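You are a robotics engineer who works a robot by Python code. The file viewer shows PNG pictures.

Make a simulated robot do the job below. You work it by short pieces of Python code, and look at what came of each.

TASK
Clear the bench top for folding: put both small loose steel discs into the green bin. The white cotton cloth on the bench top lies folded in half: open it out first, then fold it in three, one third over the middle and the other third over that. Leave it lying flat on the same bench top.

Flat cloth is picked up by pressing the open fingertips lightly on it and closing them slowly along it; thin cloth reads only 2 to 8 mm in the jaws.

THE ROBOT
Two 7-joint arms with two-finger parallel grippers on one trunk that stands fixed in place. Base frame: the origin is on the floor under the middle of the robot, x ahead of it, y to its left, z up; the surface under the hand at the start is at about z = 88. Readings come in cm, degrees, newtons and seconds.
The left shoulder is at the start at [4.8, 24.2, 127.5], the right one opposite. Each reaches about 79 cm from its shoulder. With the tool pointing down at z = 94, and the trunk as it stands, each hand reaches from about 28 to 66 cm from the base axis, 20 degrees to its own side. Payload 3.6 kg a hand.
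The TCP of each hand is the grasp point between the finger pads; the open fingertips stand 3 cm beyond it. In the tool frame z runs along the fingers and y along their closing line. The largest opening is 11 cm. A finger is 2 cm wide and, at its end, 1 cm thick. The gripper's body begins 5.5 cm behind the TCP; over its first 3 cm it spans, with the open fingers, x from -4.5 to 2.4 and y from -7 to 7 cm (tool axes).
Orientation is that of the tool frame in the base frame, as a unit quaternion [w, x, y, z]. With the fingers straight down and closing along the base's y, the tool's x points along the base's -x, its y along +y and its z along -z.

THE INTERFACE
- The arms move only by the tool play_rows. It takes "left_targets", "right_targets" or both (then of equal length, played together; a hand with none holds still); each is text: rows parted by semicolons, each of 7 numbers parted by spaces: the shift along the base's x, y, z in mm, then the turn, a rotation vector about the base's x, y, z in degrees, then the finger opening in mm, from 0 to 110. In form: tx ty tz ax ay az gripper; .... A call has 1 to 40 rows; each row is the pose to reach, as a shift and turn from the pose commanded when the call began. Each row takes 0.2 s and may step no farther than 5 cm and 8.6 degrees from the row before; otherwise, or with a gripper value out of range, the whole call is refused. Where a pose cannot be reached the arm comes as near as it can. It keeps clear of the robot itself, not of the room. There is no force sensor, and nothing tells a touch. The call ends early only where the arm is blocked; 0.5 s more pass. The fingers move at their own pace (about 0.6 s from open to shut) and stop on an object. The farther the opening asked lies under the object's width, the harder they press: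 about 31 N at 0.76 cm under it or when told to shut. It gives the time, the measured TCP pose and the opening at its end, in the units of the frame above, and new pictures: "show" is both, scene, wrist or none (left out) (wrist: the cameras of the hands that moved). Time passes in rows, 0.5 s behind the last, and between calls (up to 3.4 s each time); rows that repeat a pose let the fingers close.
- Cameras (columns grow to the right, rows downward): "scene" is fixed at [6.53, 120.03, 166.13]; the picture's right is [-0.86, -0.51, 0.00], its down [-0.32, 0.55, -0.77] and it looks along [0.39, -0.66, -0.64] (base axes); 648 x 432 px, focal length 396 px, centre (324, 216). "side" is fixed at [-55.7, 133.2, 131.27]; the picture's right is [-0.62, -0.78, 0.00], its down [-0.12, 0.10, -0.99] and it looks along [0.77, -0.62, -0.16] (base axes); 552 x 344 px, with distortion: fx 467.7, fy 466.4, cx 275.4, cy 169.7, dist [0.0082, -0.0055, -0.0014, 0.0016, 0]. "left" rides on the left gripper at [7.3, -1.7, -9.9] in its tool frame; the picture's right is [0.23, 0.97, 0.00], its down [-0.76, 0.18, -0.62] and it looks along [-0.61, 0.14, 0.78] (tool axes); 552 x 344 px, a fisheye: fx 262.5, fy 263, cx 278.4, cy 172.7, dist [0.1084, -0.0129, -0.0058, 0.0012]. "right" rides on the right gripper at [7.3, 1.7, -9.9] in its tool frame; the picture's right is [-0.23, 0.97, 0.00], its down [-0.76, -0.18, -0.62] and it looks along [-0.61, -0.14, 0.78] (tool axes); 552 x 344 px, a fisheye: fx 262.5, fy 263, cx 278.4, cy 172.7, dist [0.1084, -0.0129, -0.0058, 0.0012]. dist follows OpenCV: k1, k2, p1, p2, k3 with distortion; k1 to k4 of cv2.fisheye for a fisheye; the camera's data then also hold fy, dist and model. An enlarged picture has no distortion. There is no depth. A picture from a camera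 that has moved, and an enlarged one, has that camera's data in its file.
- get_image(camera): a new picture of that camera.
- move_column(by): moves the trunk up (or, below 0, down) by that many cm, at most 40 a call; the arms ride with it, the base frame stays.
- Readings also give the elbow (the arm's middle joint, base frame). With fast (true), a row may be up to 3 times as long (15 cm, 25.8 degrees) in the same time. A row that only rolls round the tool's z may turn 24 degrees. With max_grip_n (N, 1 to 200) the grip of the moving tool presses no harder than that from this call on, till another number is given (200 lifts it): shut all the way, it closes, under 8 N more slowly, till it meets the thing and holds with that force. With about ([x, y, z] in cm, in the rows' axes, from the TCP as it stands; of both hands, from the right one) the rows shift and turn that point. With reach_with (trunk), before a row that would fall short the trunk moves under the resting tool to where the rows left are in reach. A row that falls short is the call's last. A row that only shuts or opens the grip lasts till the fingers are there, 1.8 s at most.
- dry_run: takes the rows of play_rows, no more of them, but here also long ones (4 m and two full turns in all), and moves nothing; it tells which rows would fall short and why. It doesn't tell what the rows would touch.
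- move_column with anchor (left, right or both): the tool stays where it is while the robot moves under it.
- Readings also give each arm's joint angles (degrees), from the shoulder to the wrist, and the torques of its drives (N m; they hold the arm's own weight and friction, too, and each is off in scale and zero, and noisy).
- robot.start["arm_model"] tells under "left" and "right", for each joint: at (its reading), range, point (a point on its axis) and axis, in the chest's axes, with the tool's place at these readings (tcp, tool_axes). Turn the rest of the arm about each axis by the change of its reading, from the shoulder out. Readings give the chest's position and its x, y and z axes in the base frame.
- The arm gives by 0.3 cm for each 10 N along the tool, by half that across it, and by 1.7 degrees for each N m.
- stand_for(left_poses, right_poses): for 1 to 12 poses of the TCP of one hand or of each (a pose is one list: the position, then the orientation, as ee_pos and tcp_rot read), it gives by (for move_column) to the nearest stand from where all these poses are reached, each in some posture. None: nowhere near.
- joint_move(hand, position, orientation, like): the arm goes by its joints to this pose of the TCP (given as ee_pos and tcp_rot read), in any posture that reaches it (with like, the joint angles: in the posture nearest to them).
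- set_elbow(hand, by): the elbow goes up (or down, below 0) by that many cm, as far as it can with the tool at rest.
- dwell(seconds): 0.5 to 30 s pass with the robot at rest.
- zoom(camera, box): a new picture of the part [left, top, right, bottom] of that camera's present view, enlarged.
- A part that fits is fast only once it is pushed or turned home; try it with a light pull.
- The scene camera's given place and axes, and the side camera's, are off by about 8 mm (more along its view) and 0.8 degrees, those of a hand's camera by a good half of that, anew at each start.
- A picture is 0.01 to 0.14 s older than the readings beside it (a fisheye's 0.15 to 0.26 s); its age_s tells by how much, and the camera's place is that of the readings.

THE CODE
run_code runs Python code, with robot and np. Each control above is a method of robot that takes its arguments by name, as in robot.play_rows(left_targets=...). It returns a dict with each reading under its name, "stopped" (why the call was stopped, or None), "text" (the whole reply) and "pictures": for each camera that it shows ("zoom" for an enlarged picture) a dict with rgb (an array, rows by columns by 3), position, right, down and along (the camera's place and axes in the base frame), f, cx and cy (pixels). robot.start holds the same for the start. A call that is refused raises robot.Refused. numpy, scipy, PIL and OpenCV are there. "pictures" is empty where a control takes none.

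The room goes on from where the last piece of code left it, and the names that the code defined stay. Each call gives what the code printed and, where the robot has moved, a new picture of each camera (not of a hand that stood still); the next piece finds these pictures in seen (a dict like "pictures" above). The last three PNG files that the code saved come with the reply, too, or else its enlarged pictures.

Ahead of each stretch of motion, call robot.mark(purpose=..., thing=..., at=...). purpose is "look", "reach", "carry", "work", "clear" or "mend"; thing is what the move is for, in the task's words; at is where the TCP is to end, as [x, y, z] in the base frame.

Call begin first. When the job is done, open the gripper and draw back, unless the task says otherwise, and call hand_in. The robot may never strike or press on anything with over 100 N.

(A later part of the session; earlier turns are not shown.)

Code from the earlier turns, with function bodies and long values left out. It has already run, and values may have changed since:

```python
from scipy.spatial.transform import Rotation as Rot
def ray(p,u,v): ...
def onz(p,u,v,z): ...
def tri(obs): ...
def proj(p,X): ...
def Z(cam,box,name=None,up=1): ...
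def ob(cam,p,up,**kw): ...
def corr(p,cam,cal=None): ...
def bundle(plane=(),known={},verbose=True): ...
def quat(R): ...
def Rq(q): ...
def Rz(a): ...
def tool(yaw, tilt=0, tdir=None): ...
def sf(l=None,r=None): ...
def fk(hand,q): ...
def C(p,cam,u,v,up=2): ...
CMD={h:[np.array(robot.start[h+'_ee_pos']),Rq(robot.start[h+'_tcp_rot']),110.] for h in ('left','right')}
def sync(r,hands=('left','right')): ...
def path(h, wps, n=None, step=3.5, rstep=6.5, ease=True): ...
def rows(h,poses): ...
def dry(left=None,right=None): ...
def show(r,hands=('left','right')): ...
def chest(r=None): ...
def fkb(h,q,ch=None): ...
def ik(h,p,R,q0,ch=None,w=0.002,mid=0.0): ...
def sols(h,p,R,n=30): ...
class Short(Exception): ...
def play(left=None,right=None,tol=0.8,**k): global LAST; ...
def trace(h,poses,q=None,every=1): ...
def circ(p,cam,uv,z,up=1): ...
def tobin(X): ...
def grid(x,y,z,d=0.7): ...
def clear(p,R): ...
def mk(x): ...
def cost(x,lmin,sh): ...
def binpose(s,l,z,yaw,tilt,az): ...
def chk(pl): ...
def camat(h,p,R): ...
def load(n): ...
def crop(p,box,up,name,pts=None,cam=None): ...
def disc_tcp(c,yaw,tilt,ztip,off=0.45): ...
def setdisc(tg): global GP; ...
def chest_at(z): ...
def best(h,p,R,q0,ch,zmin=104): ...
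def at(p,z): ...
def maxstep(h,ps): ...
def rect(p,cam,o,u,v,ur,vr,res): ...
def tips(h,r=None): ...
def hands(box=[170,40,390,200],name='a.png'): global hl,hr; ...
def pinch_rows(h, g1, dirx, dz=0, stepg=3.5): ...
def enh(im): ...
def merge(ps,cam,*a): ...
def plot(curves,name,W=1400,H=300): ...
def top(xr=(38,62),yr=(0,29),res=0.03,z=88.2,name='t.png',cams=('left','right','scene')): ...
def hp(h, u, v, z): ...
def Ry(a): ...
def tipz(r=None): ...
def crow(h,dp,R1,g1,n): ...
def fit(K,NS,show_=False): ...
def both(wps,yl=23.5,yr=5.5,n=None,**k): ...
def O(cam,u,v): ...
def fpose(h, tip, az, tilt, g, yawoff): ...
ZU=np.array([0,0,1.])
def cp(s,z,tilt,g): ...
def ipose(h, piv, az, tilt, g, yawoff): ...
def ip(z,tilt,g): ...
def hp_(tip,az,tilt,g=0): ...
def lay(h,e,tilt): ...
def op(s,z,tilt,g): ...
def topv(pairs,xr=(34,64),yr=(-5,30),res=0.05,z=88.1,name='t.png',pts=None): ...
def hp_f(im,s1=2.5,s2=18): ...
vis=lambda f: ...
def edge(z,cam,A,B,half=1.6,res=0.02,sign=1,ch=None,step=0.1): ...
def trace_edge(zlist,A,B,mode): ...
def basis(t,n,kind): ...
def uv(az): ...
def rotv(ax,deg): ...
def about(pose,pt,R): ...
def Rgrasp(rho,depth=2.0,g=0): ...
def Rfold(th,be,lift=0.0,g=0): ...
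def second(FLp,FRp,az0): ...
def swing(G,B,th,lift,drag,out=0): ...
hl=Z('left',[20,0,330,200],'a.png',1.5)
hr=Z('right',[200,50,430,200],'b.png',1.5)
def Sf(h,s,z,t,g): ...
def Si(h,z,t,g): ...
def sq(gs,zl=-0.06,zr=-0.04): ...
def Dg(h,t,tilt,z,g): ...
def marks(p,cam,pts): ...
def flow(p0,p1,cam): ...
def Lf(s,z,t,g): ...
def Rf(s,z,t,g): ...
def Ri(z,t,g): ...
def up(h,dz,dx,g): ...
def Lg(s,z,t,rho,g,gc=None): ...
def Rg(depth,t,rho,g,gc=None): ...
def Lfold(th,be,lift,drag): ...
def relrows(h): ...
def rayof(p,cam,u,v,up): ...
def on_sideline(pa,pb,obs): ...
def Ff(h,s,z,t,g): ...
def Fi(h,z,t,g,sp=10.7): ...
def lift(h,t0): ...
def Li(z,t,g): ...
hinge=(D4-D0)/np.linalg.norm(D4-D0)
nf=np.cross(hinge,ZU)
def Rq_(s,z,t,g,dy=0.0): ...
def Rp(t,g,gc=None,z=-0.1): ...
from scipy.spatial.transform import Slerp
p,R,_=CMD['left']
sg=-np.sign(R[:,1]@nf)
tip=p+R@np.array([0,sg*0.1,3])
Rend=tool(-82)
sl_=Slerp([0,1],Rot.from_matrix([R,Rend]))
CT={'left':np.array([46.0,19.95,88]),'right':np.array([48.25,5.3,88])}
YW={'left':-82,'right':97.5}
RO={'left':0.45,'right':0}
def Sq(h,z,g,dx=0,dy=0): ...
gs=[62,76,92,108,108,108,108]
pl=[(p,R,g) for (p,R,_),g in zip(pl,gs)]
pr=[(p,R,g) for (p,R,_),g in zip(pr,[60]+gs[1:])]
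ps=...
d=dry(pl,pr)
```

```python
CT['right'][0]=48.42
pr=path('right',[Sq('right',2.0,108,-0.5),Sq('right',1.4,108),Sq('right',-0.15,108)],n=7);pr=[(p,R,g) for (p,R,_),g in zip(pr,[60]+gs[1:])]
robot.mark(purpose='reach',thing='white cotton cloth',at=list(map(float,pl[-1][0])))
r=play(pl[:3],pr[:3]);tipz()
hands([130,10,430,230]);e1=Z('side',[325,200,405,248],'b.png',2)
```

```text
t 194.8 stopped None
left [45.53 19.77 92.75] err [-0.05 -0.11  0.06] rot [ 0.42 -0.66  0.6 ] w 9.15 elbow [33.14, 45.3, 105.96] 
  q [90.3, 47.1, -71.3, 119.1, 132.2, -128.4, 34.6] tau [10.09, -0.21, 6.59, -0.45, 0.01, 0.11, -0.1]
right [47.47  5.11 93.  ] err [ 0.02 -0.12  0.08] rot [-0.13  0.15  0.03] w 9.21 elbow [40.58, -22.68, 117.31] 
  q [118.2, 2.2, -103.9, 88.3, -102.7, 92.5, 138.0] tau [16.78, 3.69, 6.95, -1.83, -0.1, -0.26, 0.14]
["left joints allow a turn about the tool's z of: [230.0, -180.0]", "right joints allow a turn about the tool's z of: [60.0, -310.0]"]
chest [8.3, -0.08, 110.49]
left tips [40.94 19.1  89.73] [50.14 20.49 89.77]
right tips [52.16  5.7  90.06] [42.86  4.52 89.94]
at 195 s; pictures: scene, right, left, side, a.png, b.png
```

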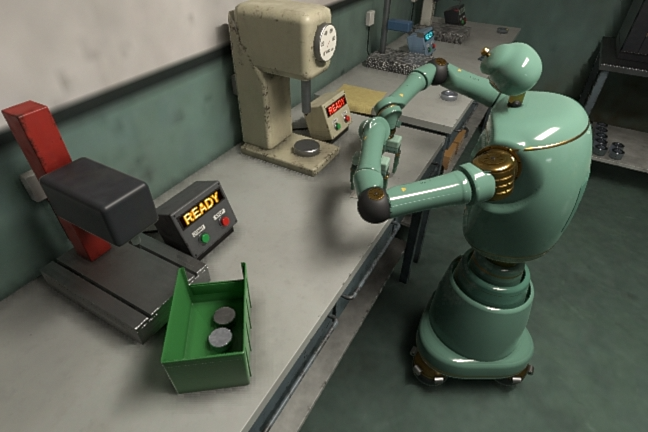

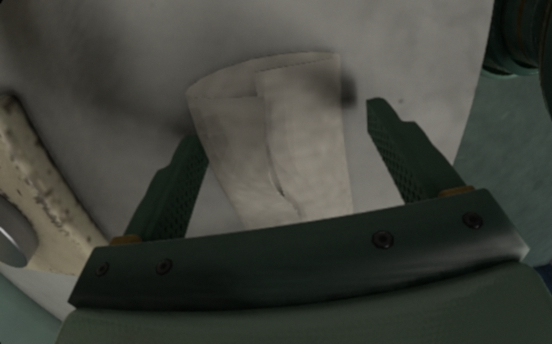

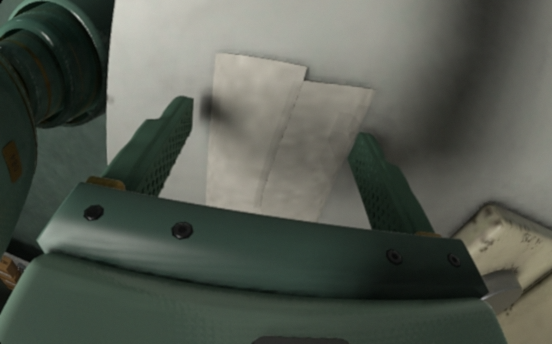

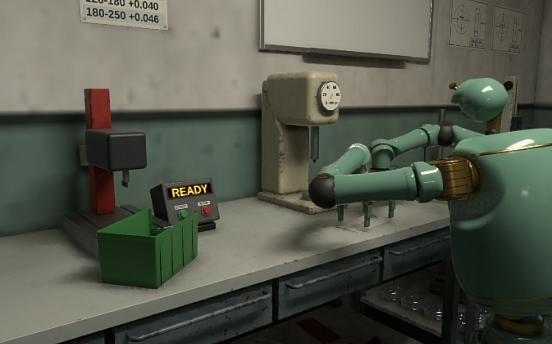

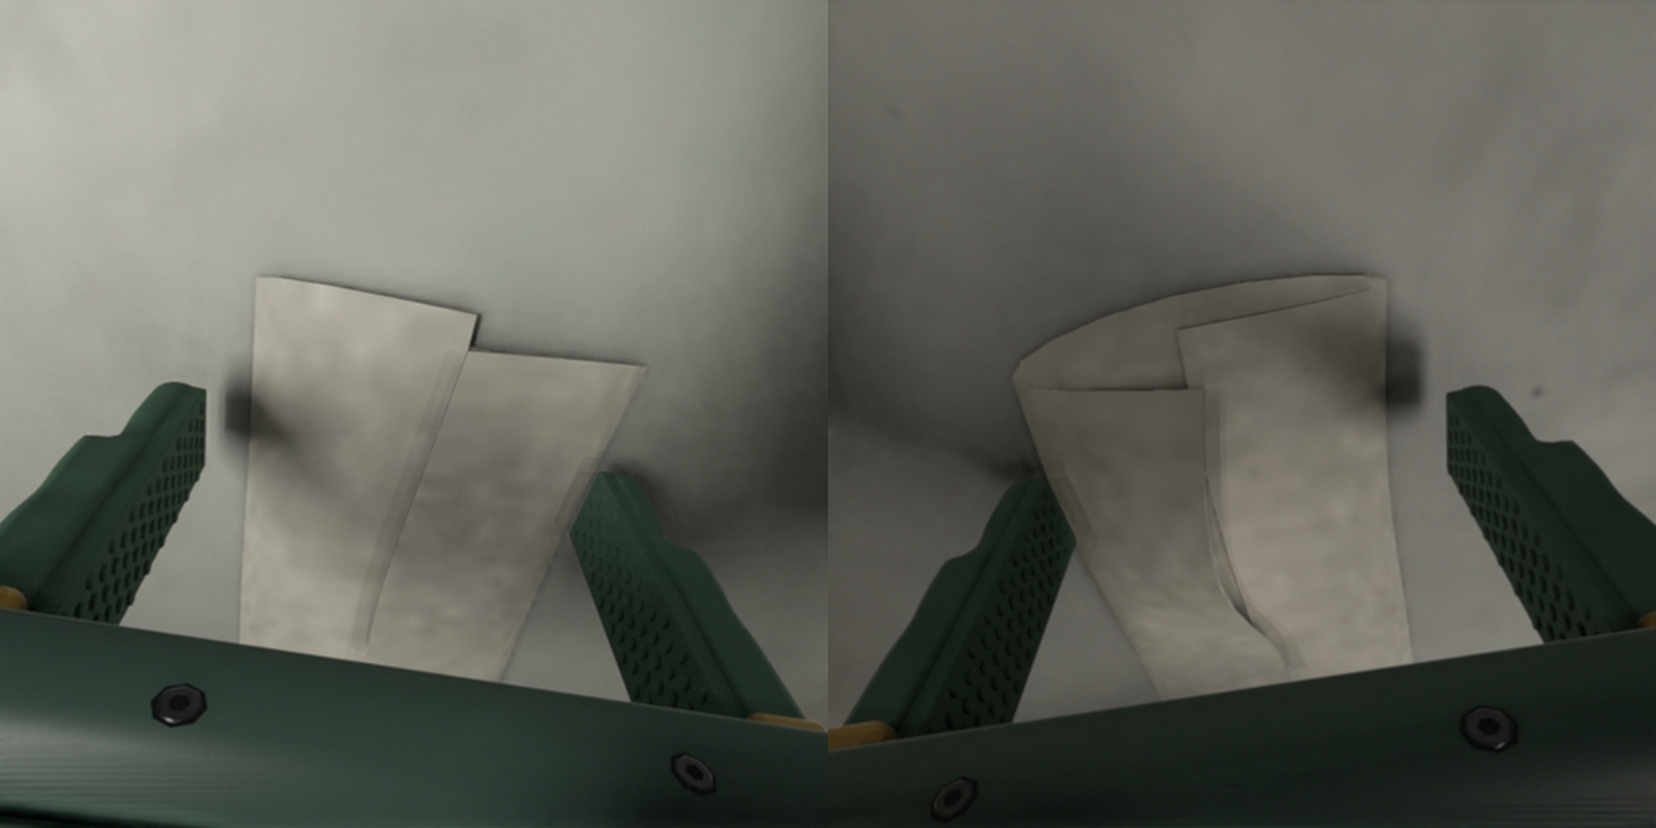

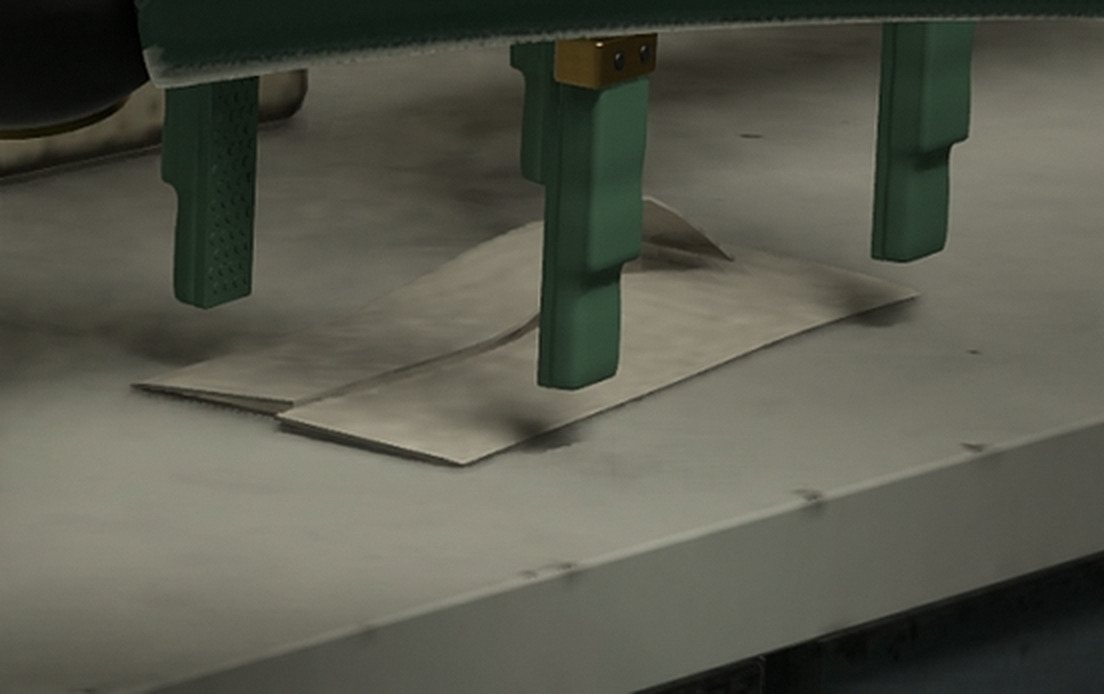

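```python
print(CMD)
for a,b in zip(pl,pr): print(np.round(a[0],2),a[2],np.round(b[0],2),b[2])
hands([130,10,430,230])
```

```text
{'left': [array([45.58, 19.88, 92.69]), array([[-0.14,  0.99, -0.01],
       [ 0.99,  0.14,  0.  ],
       [ 0.  , -0.01, -1.  ]]), 92], 'right': [array([47.45,  5.23, 92.92]), array([[ 0.13, -0.99,  0.02],
       [-0.99, -0.13,  0.  ],
       [ 0.  , -0.02, -1.  ]]), 92]}
[44.81 20.16 92.22] 62 [46.89  5.3  92.01] 60
[45.17 19.96 92.57] 76 [47.1   5.26 92.58] 76
[45.58 19.88 92.69] 92 [47.45  5.23 92.92] 92
[45.97 19.94 92.33] 108 [47.9   5.23 93.  ] 108
[46.   19.95 91.84] 108 [48.42  5.3  92.38] 108
[46.   19.95 91.32] 108 [48.42  5.3  91.61] 108
[46.   19.95 90.85] 108 [48.42  5.3  90.85] 108
at 195 s; pictures: a.png
```

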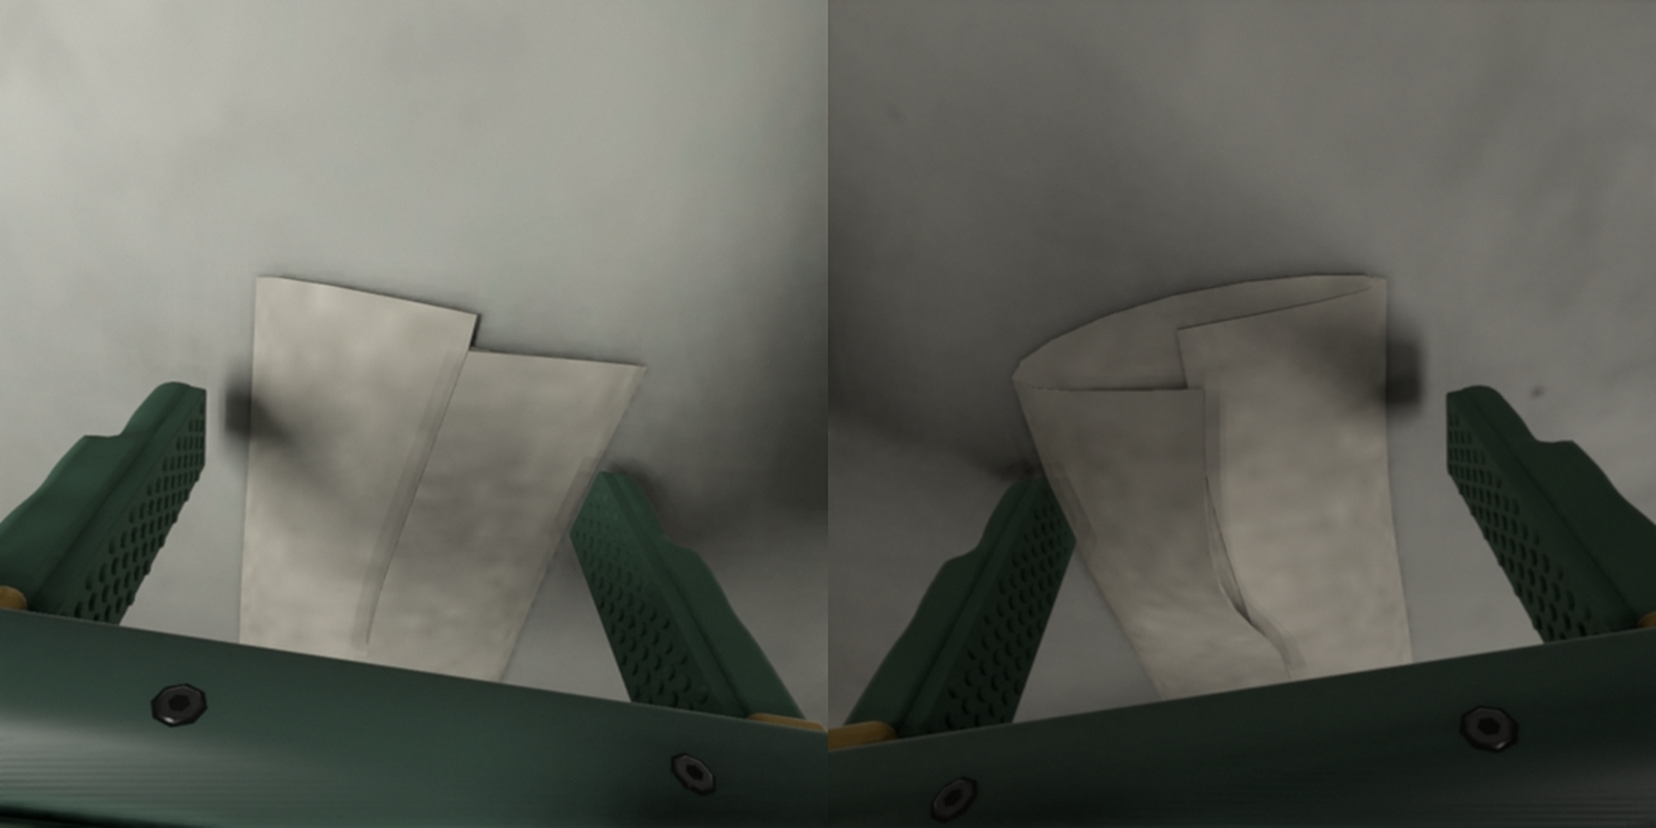

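```python
robot.mark(purpose="reach",thing="white cotton cloth (both folded edges)",at=[46.0,19.95,90.85])
r=play(pl[3:],pr[3:])
print(tipz())
hands([130,10,430,230])
Z('side',[325,200,405,248],'s.png');
```

```text
t 195.9 stopped None
left [45.92 19.85 90.96] err [-0.08 -0.1   0.11] rot [ 0.34 -0.59  0.6 ] w 10.74 elbow [32.89, 45.05, 104.27] 
  q [85.3, 46.5, -69.1, 117.9, 128.6, -128.7, 33.1] tau [9.07, 1.72, 5.32, -0.31, 0.01, -0.05, -0.2]
right [48.29  5.16 90.99] err [-0.13 -0.14  0.14] rot [-0.06 -0.25  0.2 ] w 10.75 elbow [40.71, -22.1, 116.39] 
  q [115.4, 1.1, -105.6, 85.1, -103.3, 91.0, 136.0] tau [15.1, 2.69, 5.41, -1.42, -0.07, -0.1, 0.04]
["left joints allow a turn about the tool's z of: [230.0, -170.0]", "right joints allow a turn about the tool's z of: [40.0, -310.0]"]
chest [8.16, -0.1, 110.9]
left tips [40.54 19.05 87.94] [51.32 20.68 87.98]
right tips [53.71  5.89 88.01] [42.9   4.43 87.97]
None
at 196 s; pictures: scene, right, left, side, a.png, s.png
```

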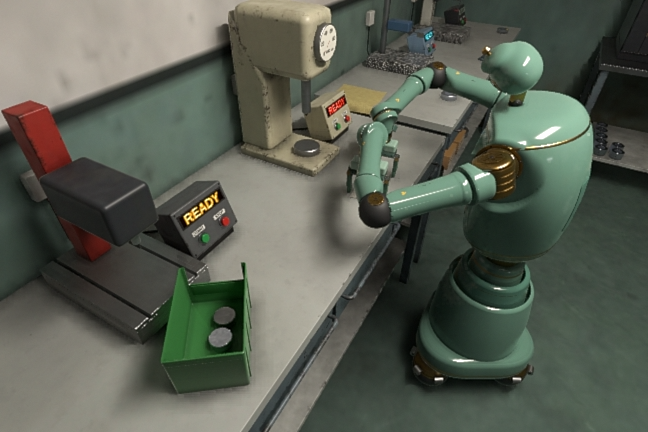

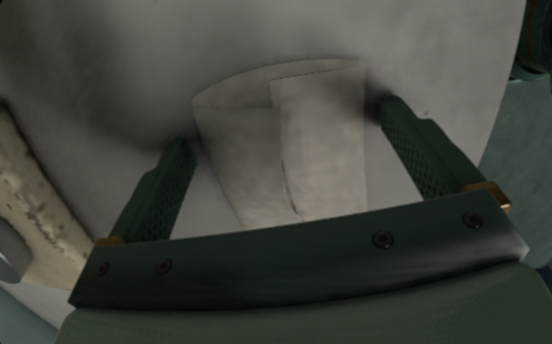

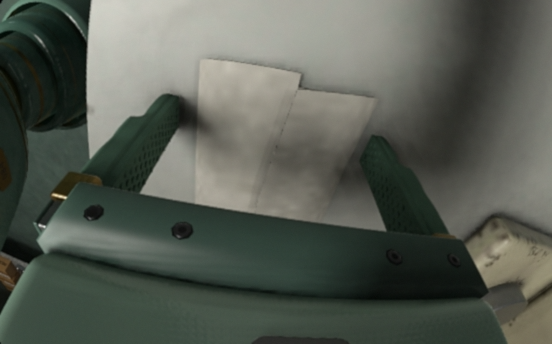

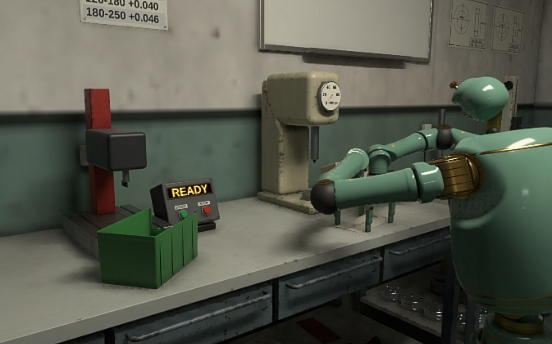

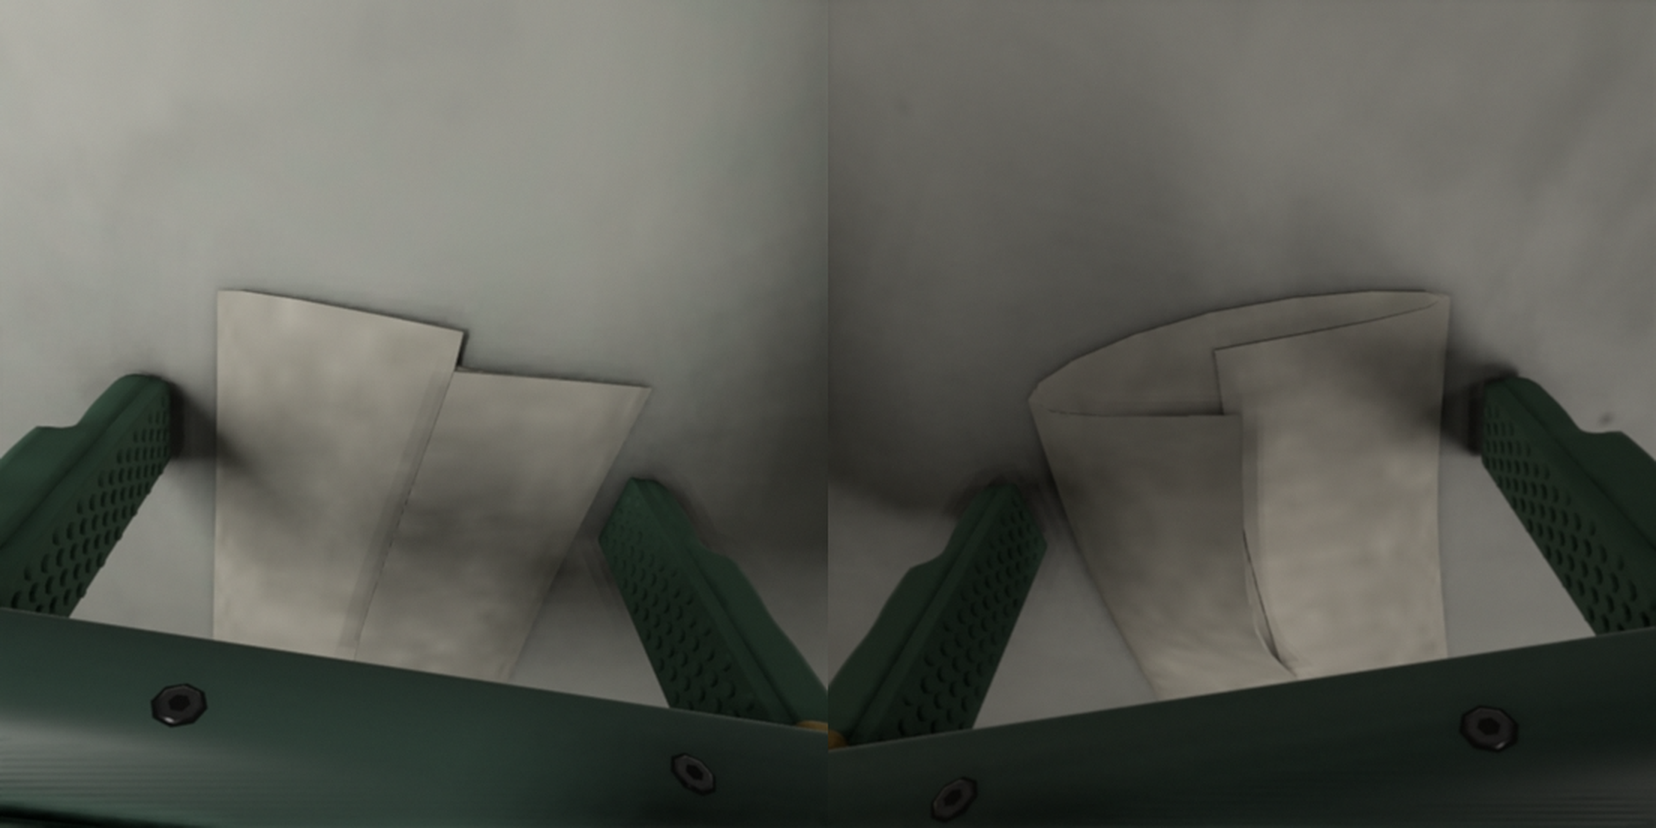

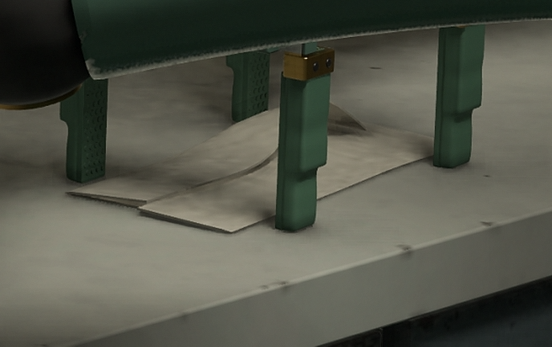

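```python
robot.mark(purpose="work",thing="white cotton cloth (draw the two folds in to a third)",at=[46.0,19.95,90.85])
gs=[100,94,88,82,76,70]
r=play([Sq('left',-0.15,g) for g in gs],[Sq('right',-0.15,g) for g in gs])
print(tipz())
hands([130,10,430,230])
Z('side',[325,200,405,248],'s.png');
```

```text
t 199.2 stopped None
left [45.98 19.9  91.06] err [-0.02 -0.05  0.21] rot [-0.07 -0.54  0.35] w 6.91 elbow [32.99, 44.85, 103.94] 
  q [85.1, 46.6, -68.9, 117.8, 128.6, -128.5, 32.5] tau [9.66, 1.04, 4.97, 0.47, 0.16, 0.2, 0.0]
right [48.28  5.11 90.97] err [-0.14 -0.19  0.12] rot [-0.09  0.08  0.04] w 6.98 elbow [40.97, -22.08, 116.15] 
  q [115.2, 1.4, -105.5, 85.2, -103.2, 90.9, 135.9] tau [14.75, 3.07, 5.35, -1.33, 0.17, 0.17, 0.05]
["left joints allow a turn about the tool's z of: [230.0, -170.0]", "right joints allow a turn about the tool's z of: [40.0, -310.0]"]
chest [8.15, -0.07, 110.89]
left tips [42.49 19.38 88.06] [49.48 20.41 88.06]
right tips [51.82  5.57 87.96] [44.74  4.64 87.98]
None
at 199 s; pictures: scene, right, left, side, a.png, s.png
```

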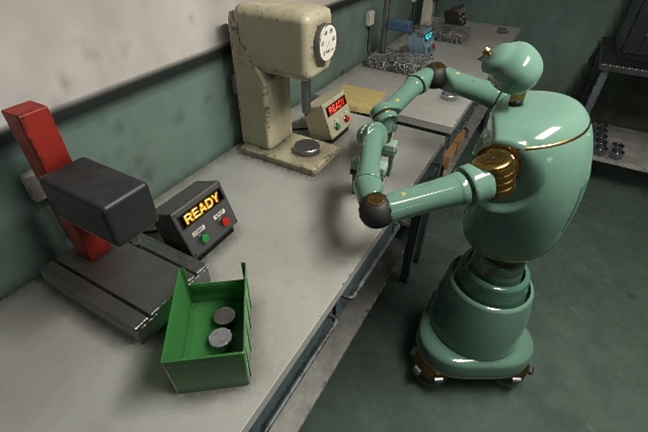

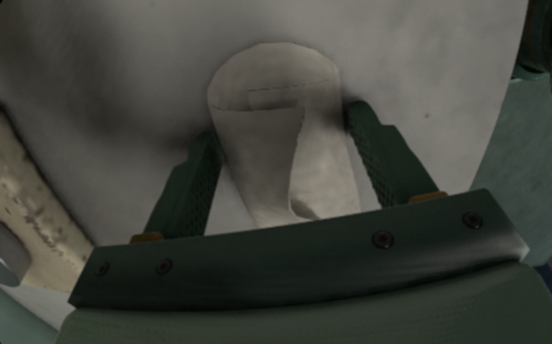

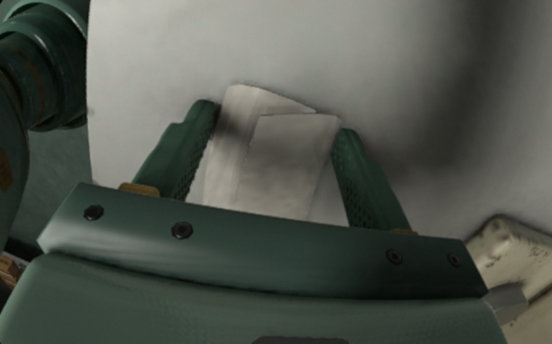

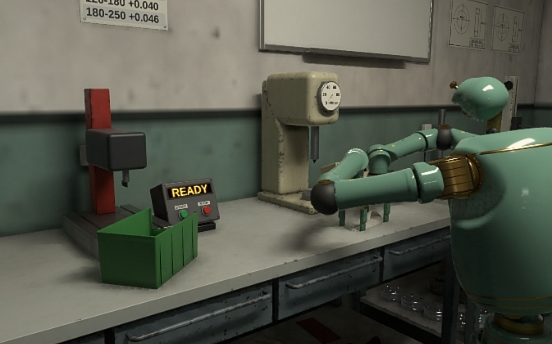

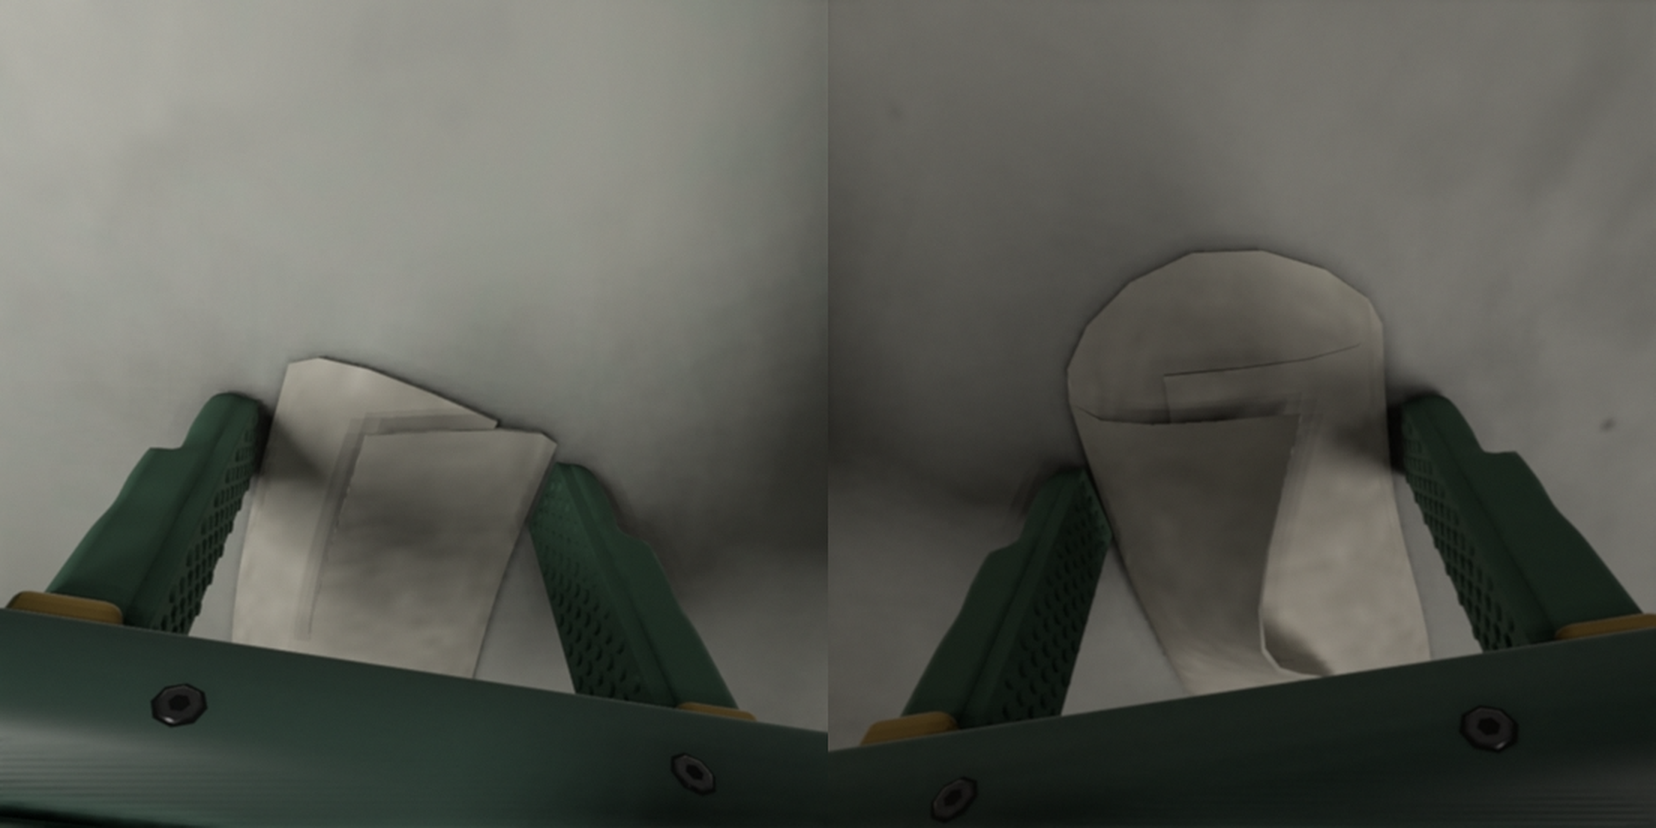

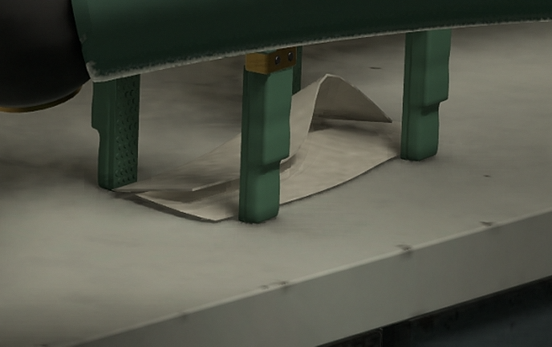

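```python
sd=Z('side',[345,205,395,240],'s.png',up=2)
print(sd['rgb'].shape)
L=robot.get_image(camera='left')['pictures']['left'];R_=robot.get_image(camera='right')['pictures']['right']
topv([(L,'left'),(R_,'right')],xr=(38,58),yr=(-5,28))
```

```text
(347, 552, 3)
at 199 s; pictures: s.png, t.png
```

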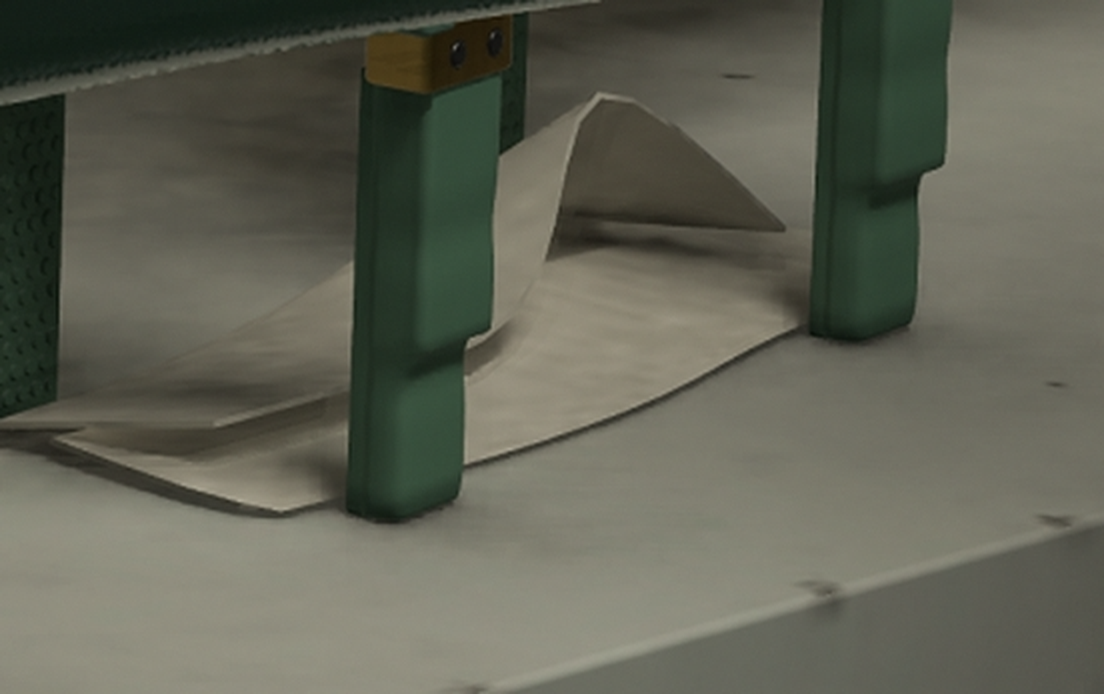

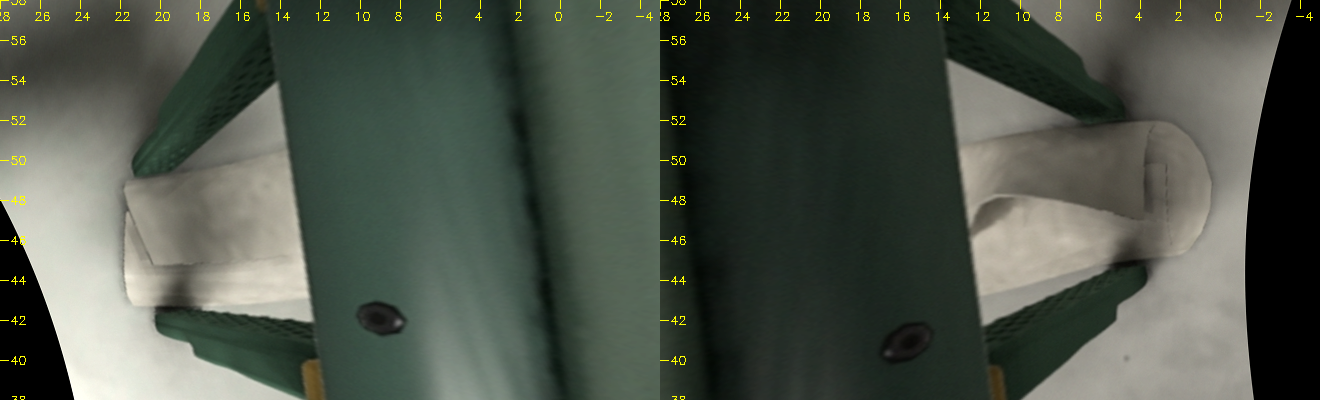

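```python
robot.mark(purpose="clear",thing="white cotton cloth (ease the fingers off the folds)",at=[46.0,19.95,90.85])
gs=[73.5,77,80.5,84,87.5,91,96]
r=play([Sq('left',-0.15,g) for g in gs],[Sq('right',-0.15,g) for g in gs])
print(tipz())
hands([130,10,430,230])
sd=Z('side',[335,203,400,243],'s.png',up=2)
L=robot.get_image(camera='left')['pictures']['left'];R_=robot.get_image(camera='right')['pictures']['right']
topv([(L,'left'),(R_,'right')],xr=(38,58),yr=(-5,28))
```

```text
t 201.6 stopped None
left [45.94 19.89 91.06] err [-0.06 -0.06  0.21] rot [-0.07 -0.54  0.35] w 9.58 elbow [32.99, 44.85, 103.94] 
  q [85.1, 46.7, -68.9, 117.9, 128.6, -128.5, 32.4] tau [9.22, 1.4, 5.6, -0.17, -0.12, -0.13, -0.17]
right [48.23  5.03 90.94] err [-0.19 -0.27  0.09] rot [0.   0.   0.04] w 9.57 elbow [40.97, -22.08, 116.15] 
  q [115.2, 1.4, -105.5, 85.1, -103.2, 90.9, 135.8] tau [14.7, 2.39, 5.44, -1.87, -0.06, -0.16, 0.0]
["left joints allow a turn about the tool's z of: [230.0, -170.0]", "right joints allow a turn about the tool's z of: [40.0, -310.0]"]
chest [8.13, -0.08, 110.89]
left tips [41.13 19.18 88.05] [50.76 20.59 88.07]
right tips [53.05  5.67 87.94] [43.41  4.39 87.94]
None
at 202 s; pictures: scene, right, left, side, a.png, s.png, t.png
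```

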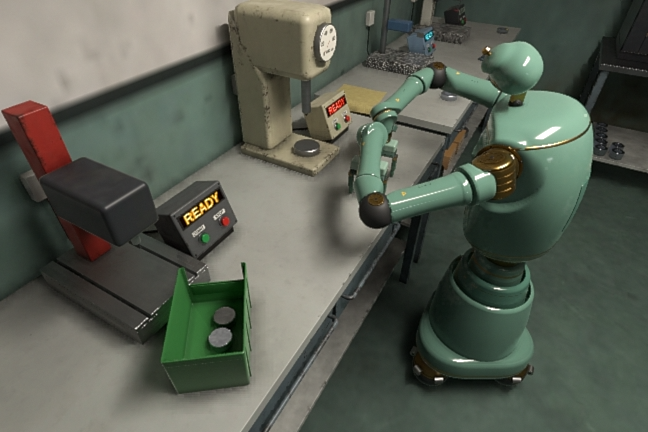

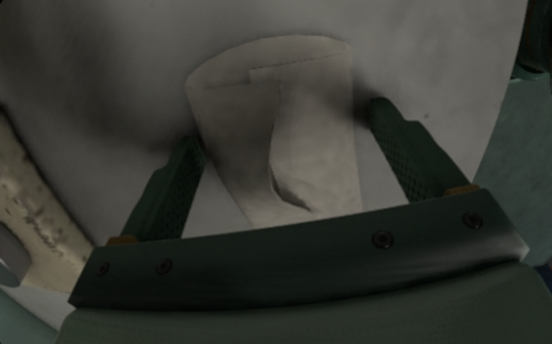

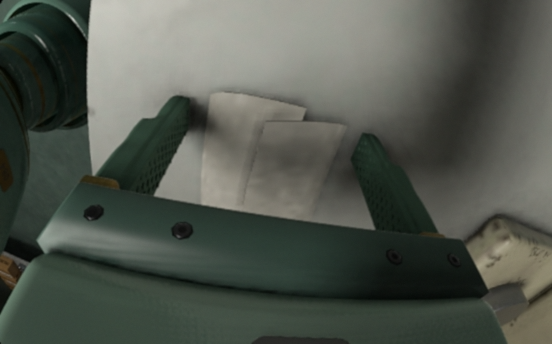

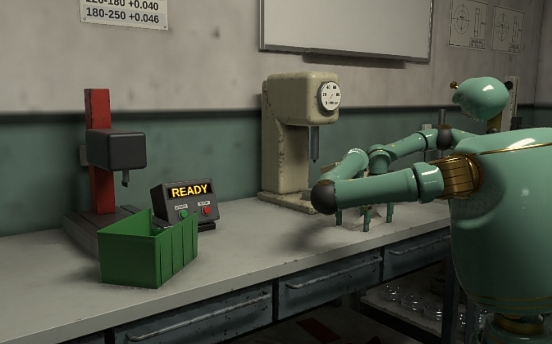

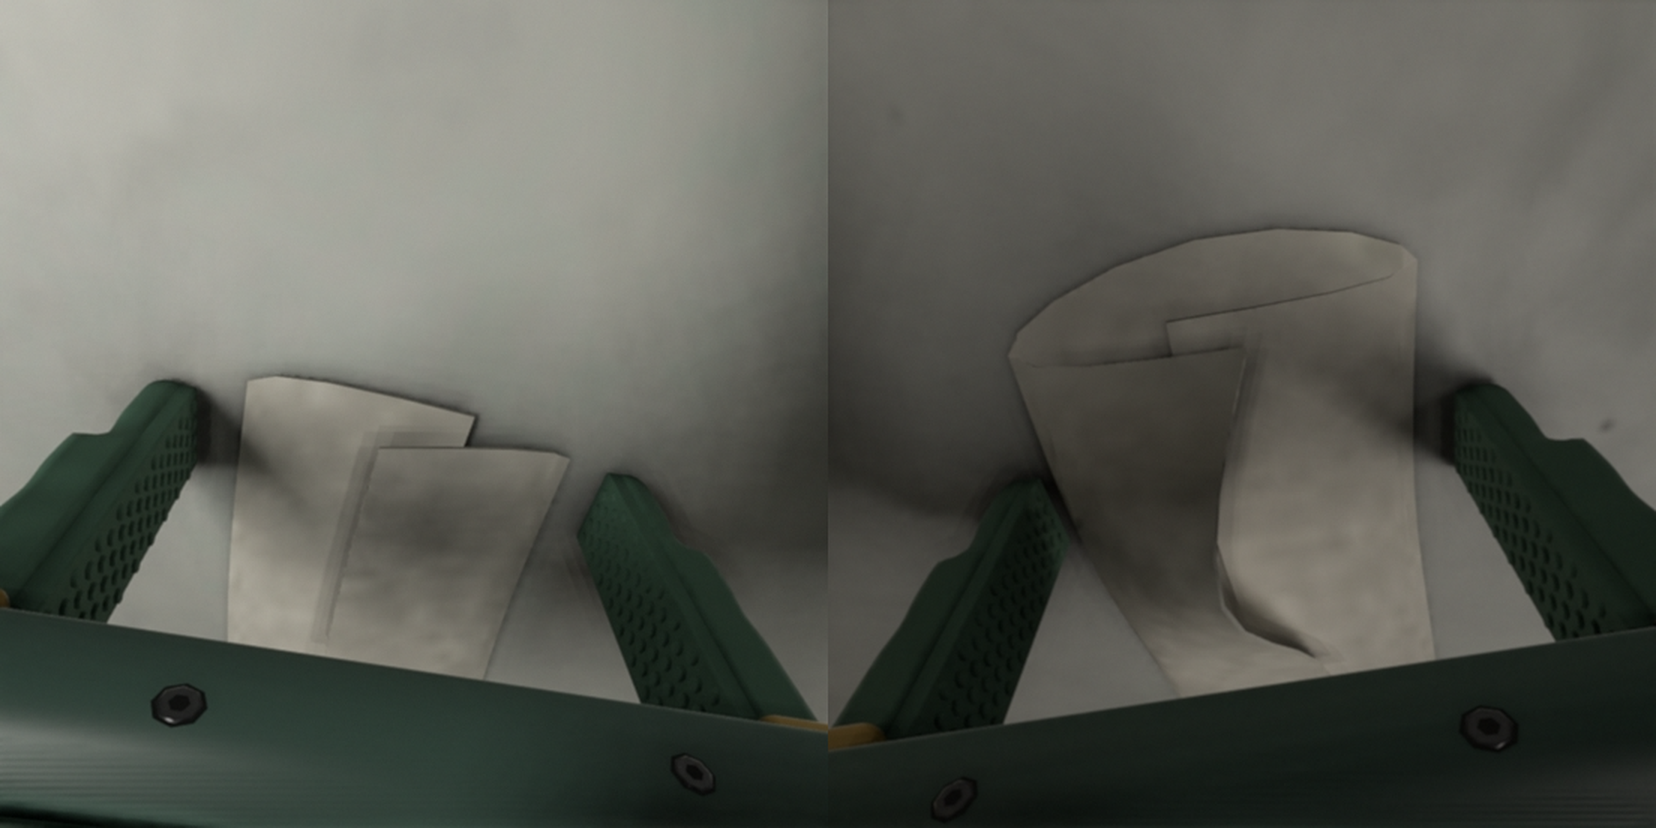

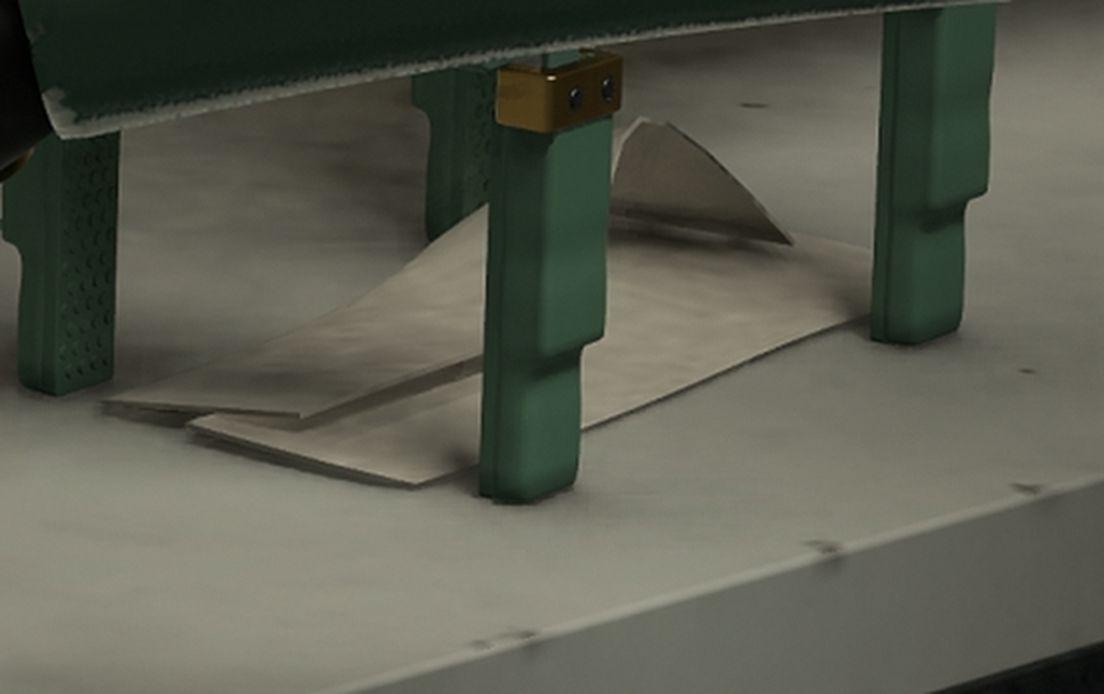

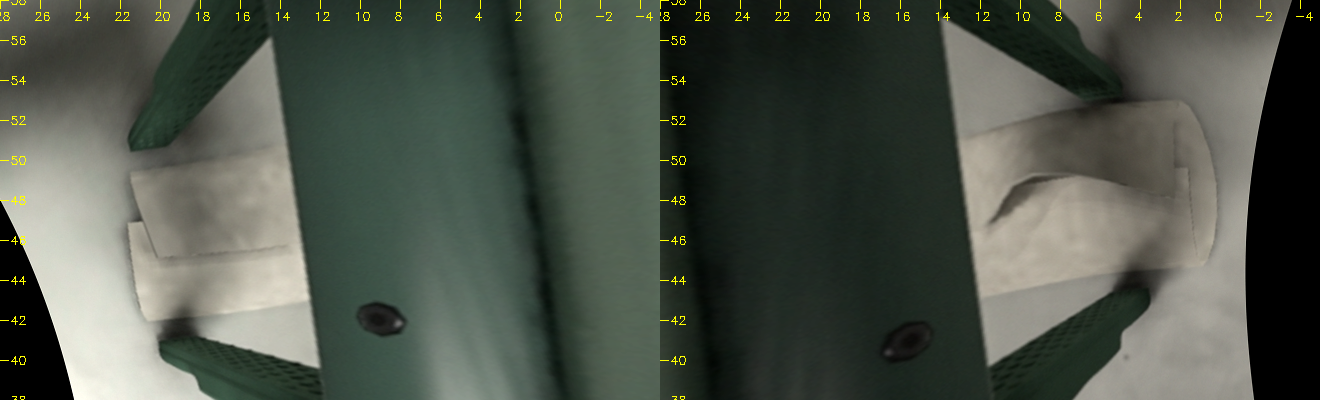

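```python
hr2=Z('right',[230,120,340,230],'b.png',up=2)
sd=Z('side',[355,205,390,230],'s.png',up=2)
print(hr2['rgb'].shape,sd['rgb'].shape)
A=lambda u,v:(corr(hr,'right'),(u-828+.5)/1.5-.5,(v+.5)/1.5-.5)
for nm,(u,v) in dict(E4=(1246,347),D4=(1010,355),B4=(1416,259),A4=(1167,322),C4=(1200,238),E2=(1322,658)).items():
    print(nm,np.round(onz(*A(u,v),88.3),2))
Al=lambda u,v:(corr(hl,'left'),(u+.5)/1.5-.5,(v+.5)/1.5-.5)
for nm,(u,v) in dict(B0=(248,380),A0=(474,415),E0=(378,449),D0=(569,458),Eh=(328,636),Bh=(228,640),Dh=(486,678)).items():
    print(nm,np.round(onz(*Al(u,v),88.3),2))
```

```text
(552, 552, 3) (347, 552, 3)
E4 [48.04  2.21 88.3 ]
D4 [52.88  1.94 88.3 ]
B4 [44.75  0.88 88.3 ]
A4 [49.56  1.58 88.3 ]
C4 [48.72  0.17 88.3 ]
E2 [46.52 11.52 88.3 ]
B0 [42.02 20.75 88.3 ]
A0 [46.83 21.75 88.3 ]
E0 [45.13 20.21 88.3 ]
D0 [49.33 21.58 88.3 ]
Eh [45.75 14.   88.3 ]
Bh [43.06 12.79 88.3 ]
Dh [50.85 13.98 88.3 ]
at 202 s; pictures: b.png, s.png
```

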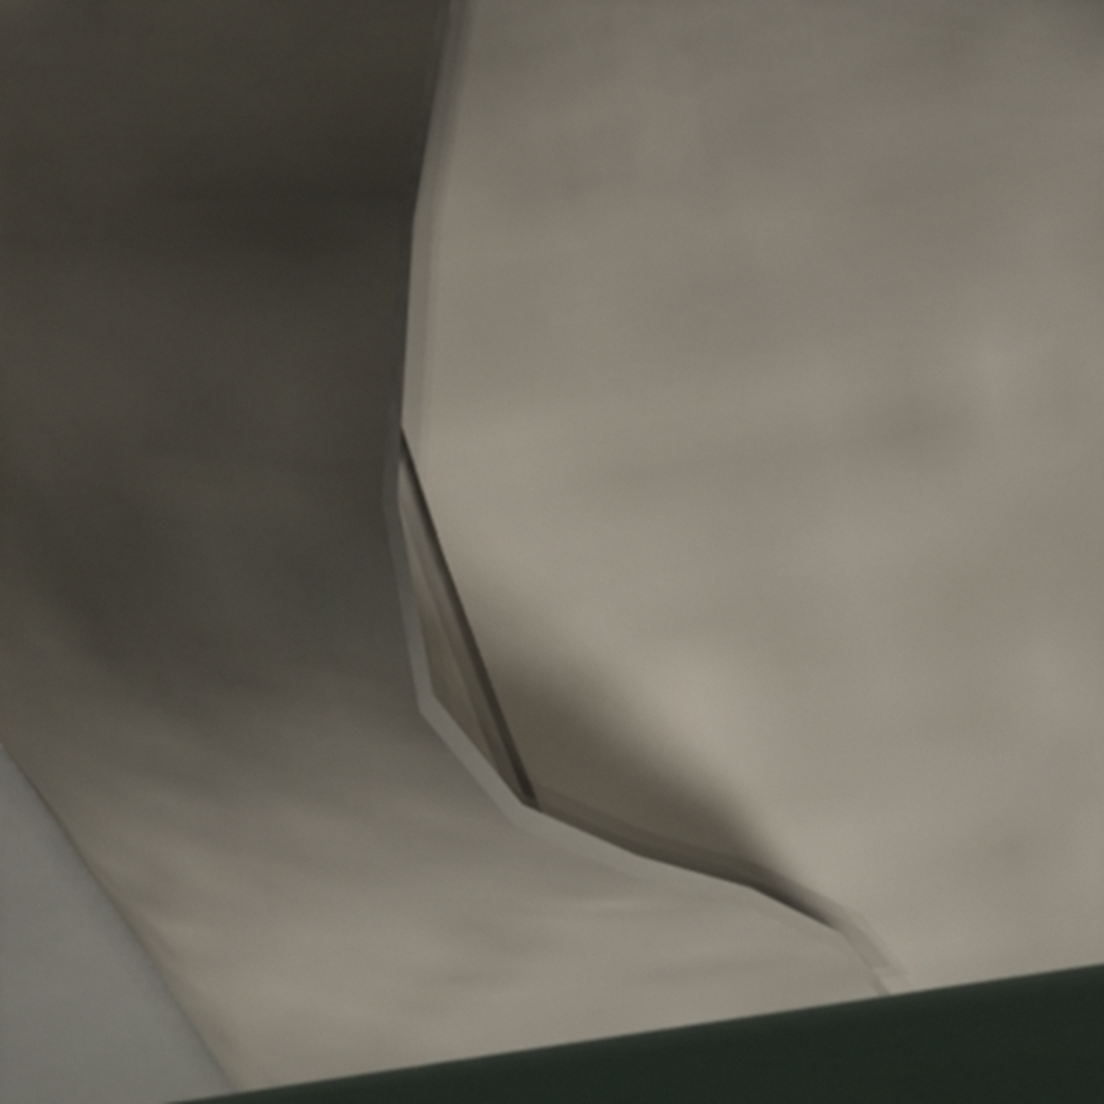

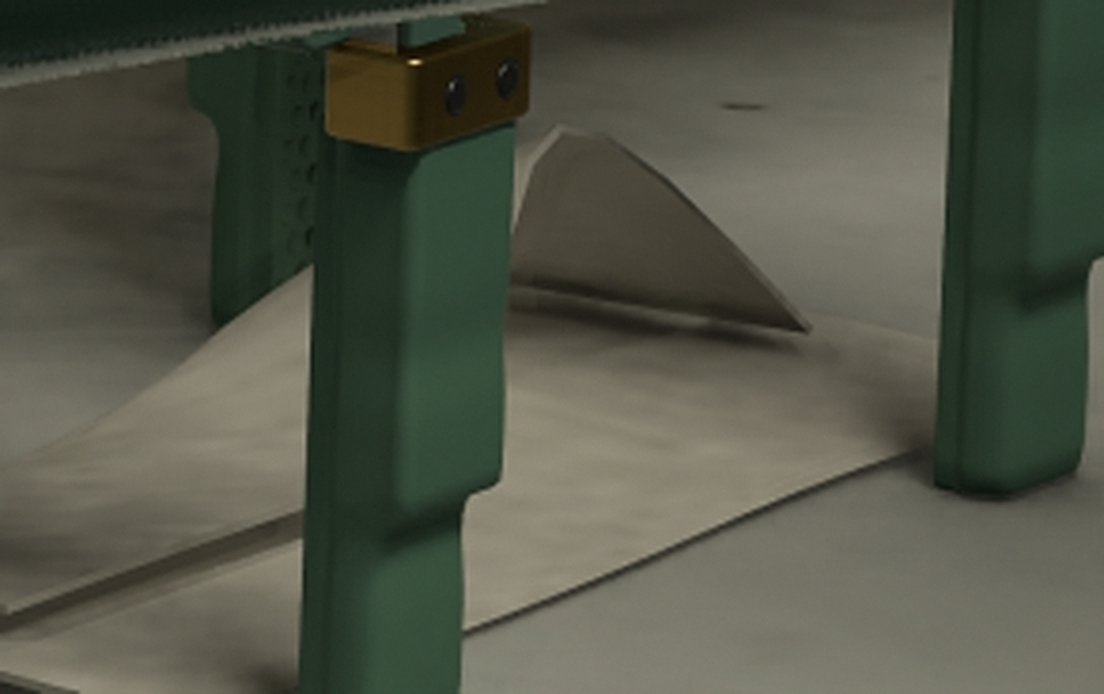

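```python
for (a,b) in [((425,705),(562,128)),((390,505),(608,136)),((522,812),(532,165)),((425,705),(608,136)),((410,215),(665,178))]:
    print(a,b,tri([C(hr2,'right',*a),C(sd,'side',*b)]))
print('E4',tri([A(1246,347),C(sd,'side',809,331)]))
print('fingertip chk',onz(*C(sd,'side',938,486),88.0),tips('right'))
```

```text
(425, 705) (562, 128) (array([48.84,  6.18, 91.69]), [0.04, 0.04])
(390, 505) (608, 136) (array([48.9 ,  5.2 , 91.43]), [0.04, 0.04])
(522, 812) (532, 165) (array([48.47,  7.18, 91.43]), [0.04, 0.04])
(425, 705) (608, 136) (array([48.62,  5.91, 91.74]), [0.31, 0.31])
(410, 215) (665, 178) (array([48.75,  4.16, 90.72]), [0.01, 0.01])
E4 (array([48.02,  2.12, 88.54]), [0.03, 0.03])
fingertip chk [43.43  5.24 88.  ] [array([53.18,  4.68, 87.94]), array([52.92,  6.66, 87.94]), array([43.54,  3.4 , 87.94]), array([43.28,  5.38, 87.94])]
at 202 s; pictures: none, as the robot has not moved
```

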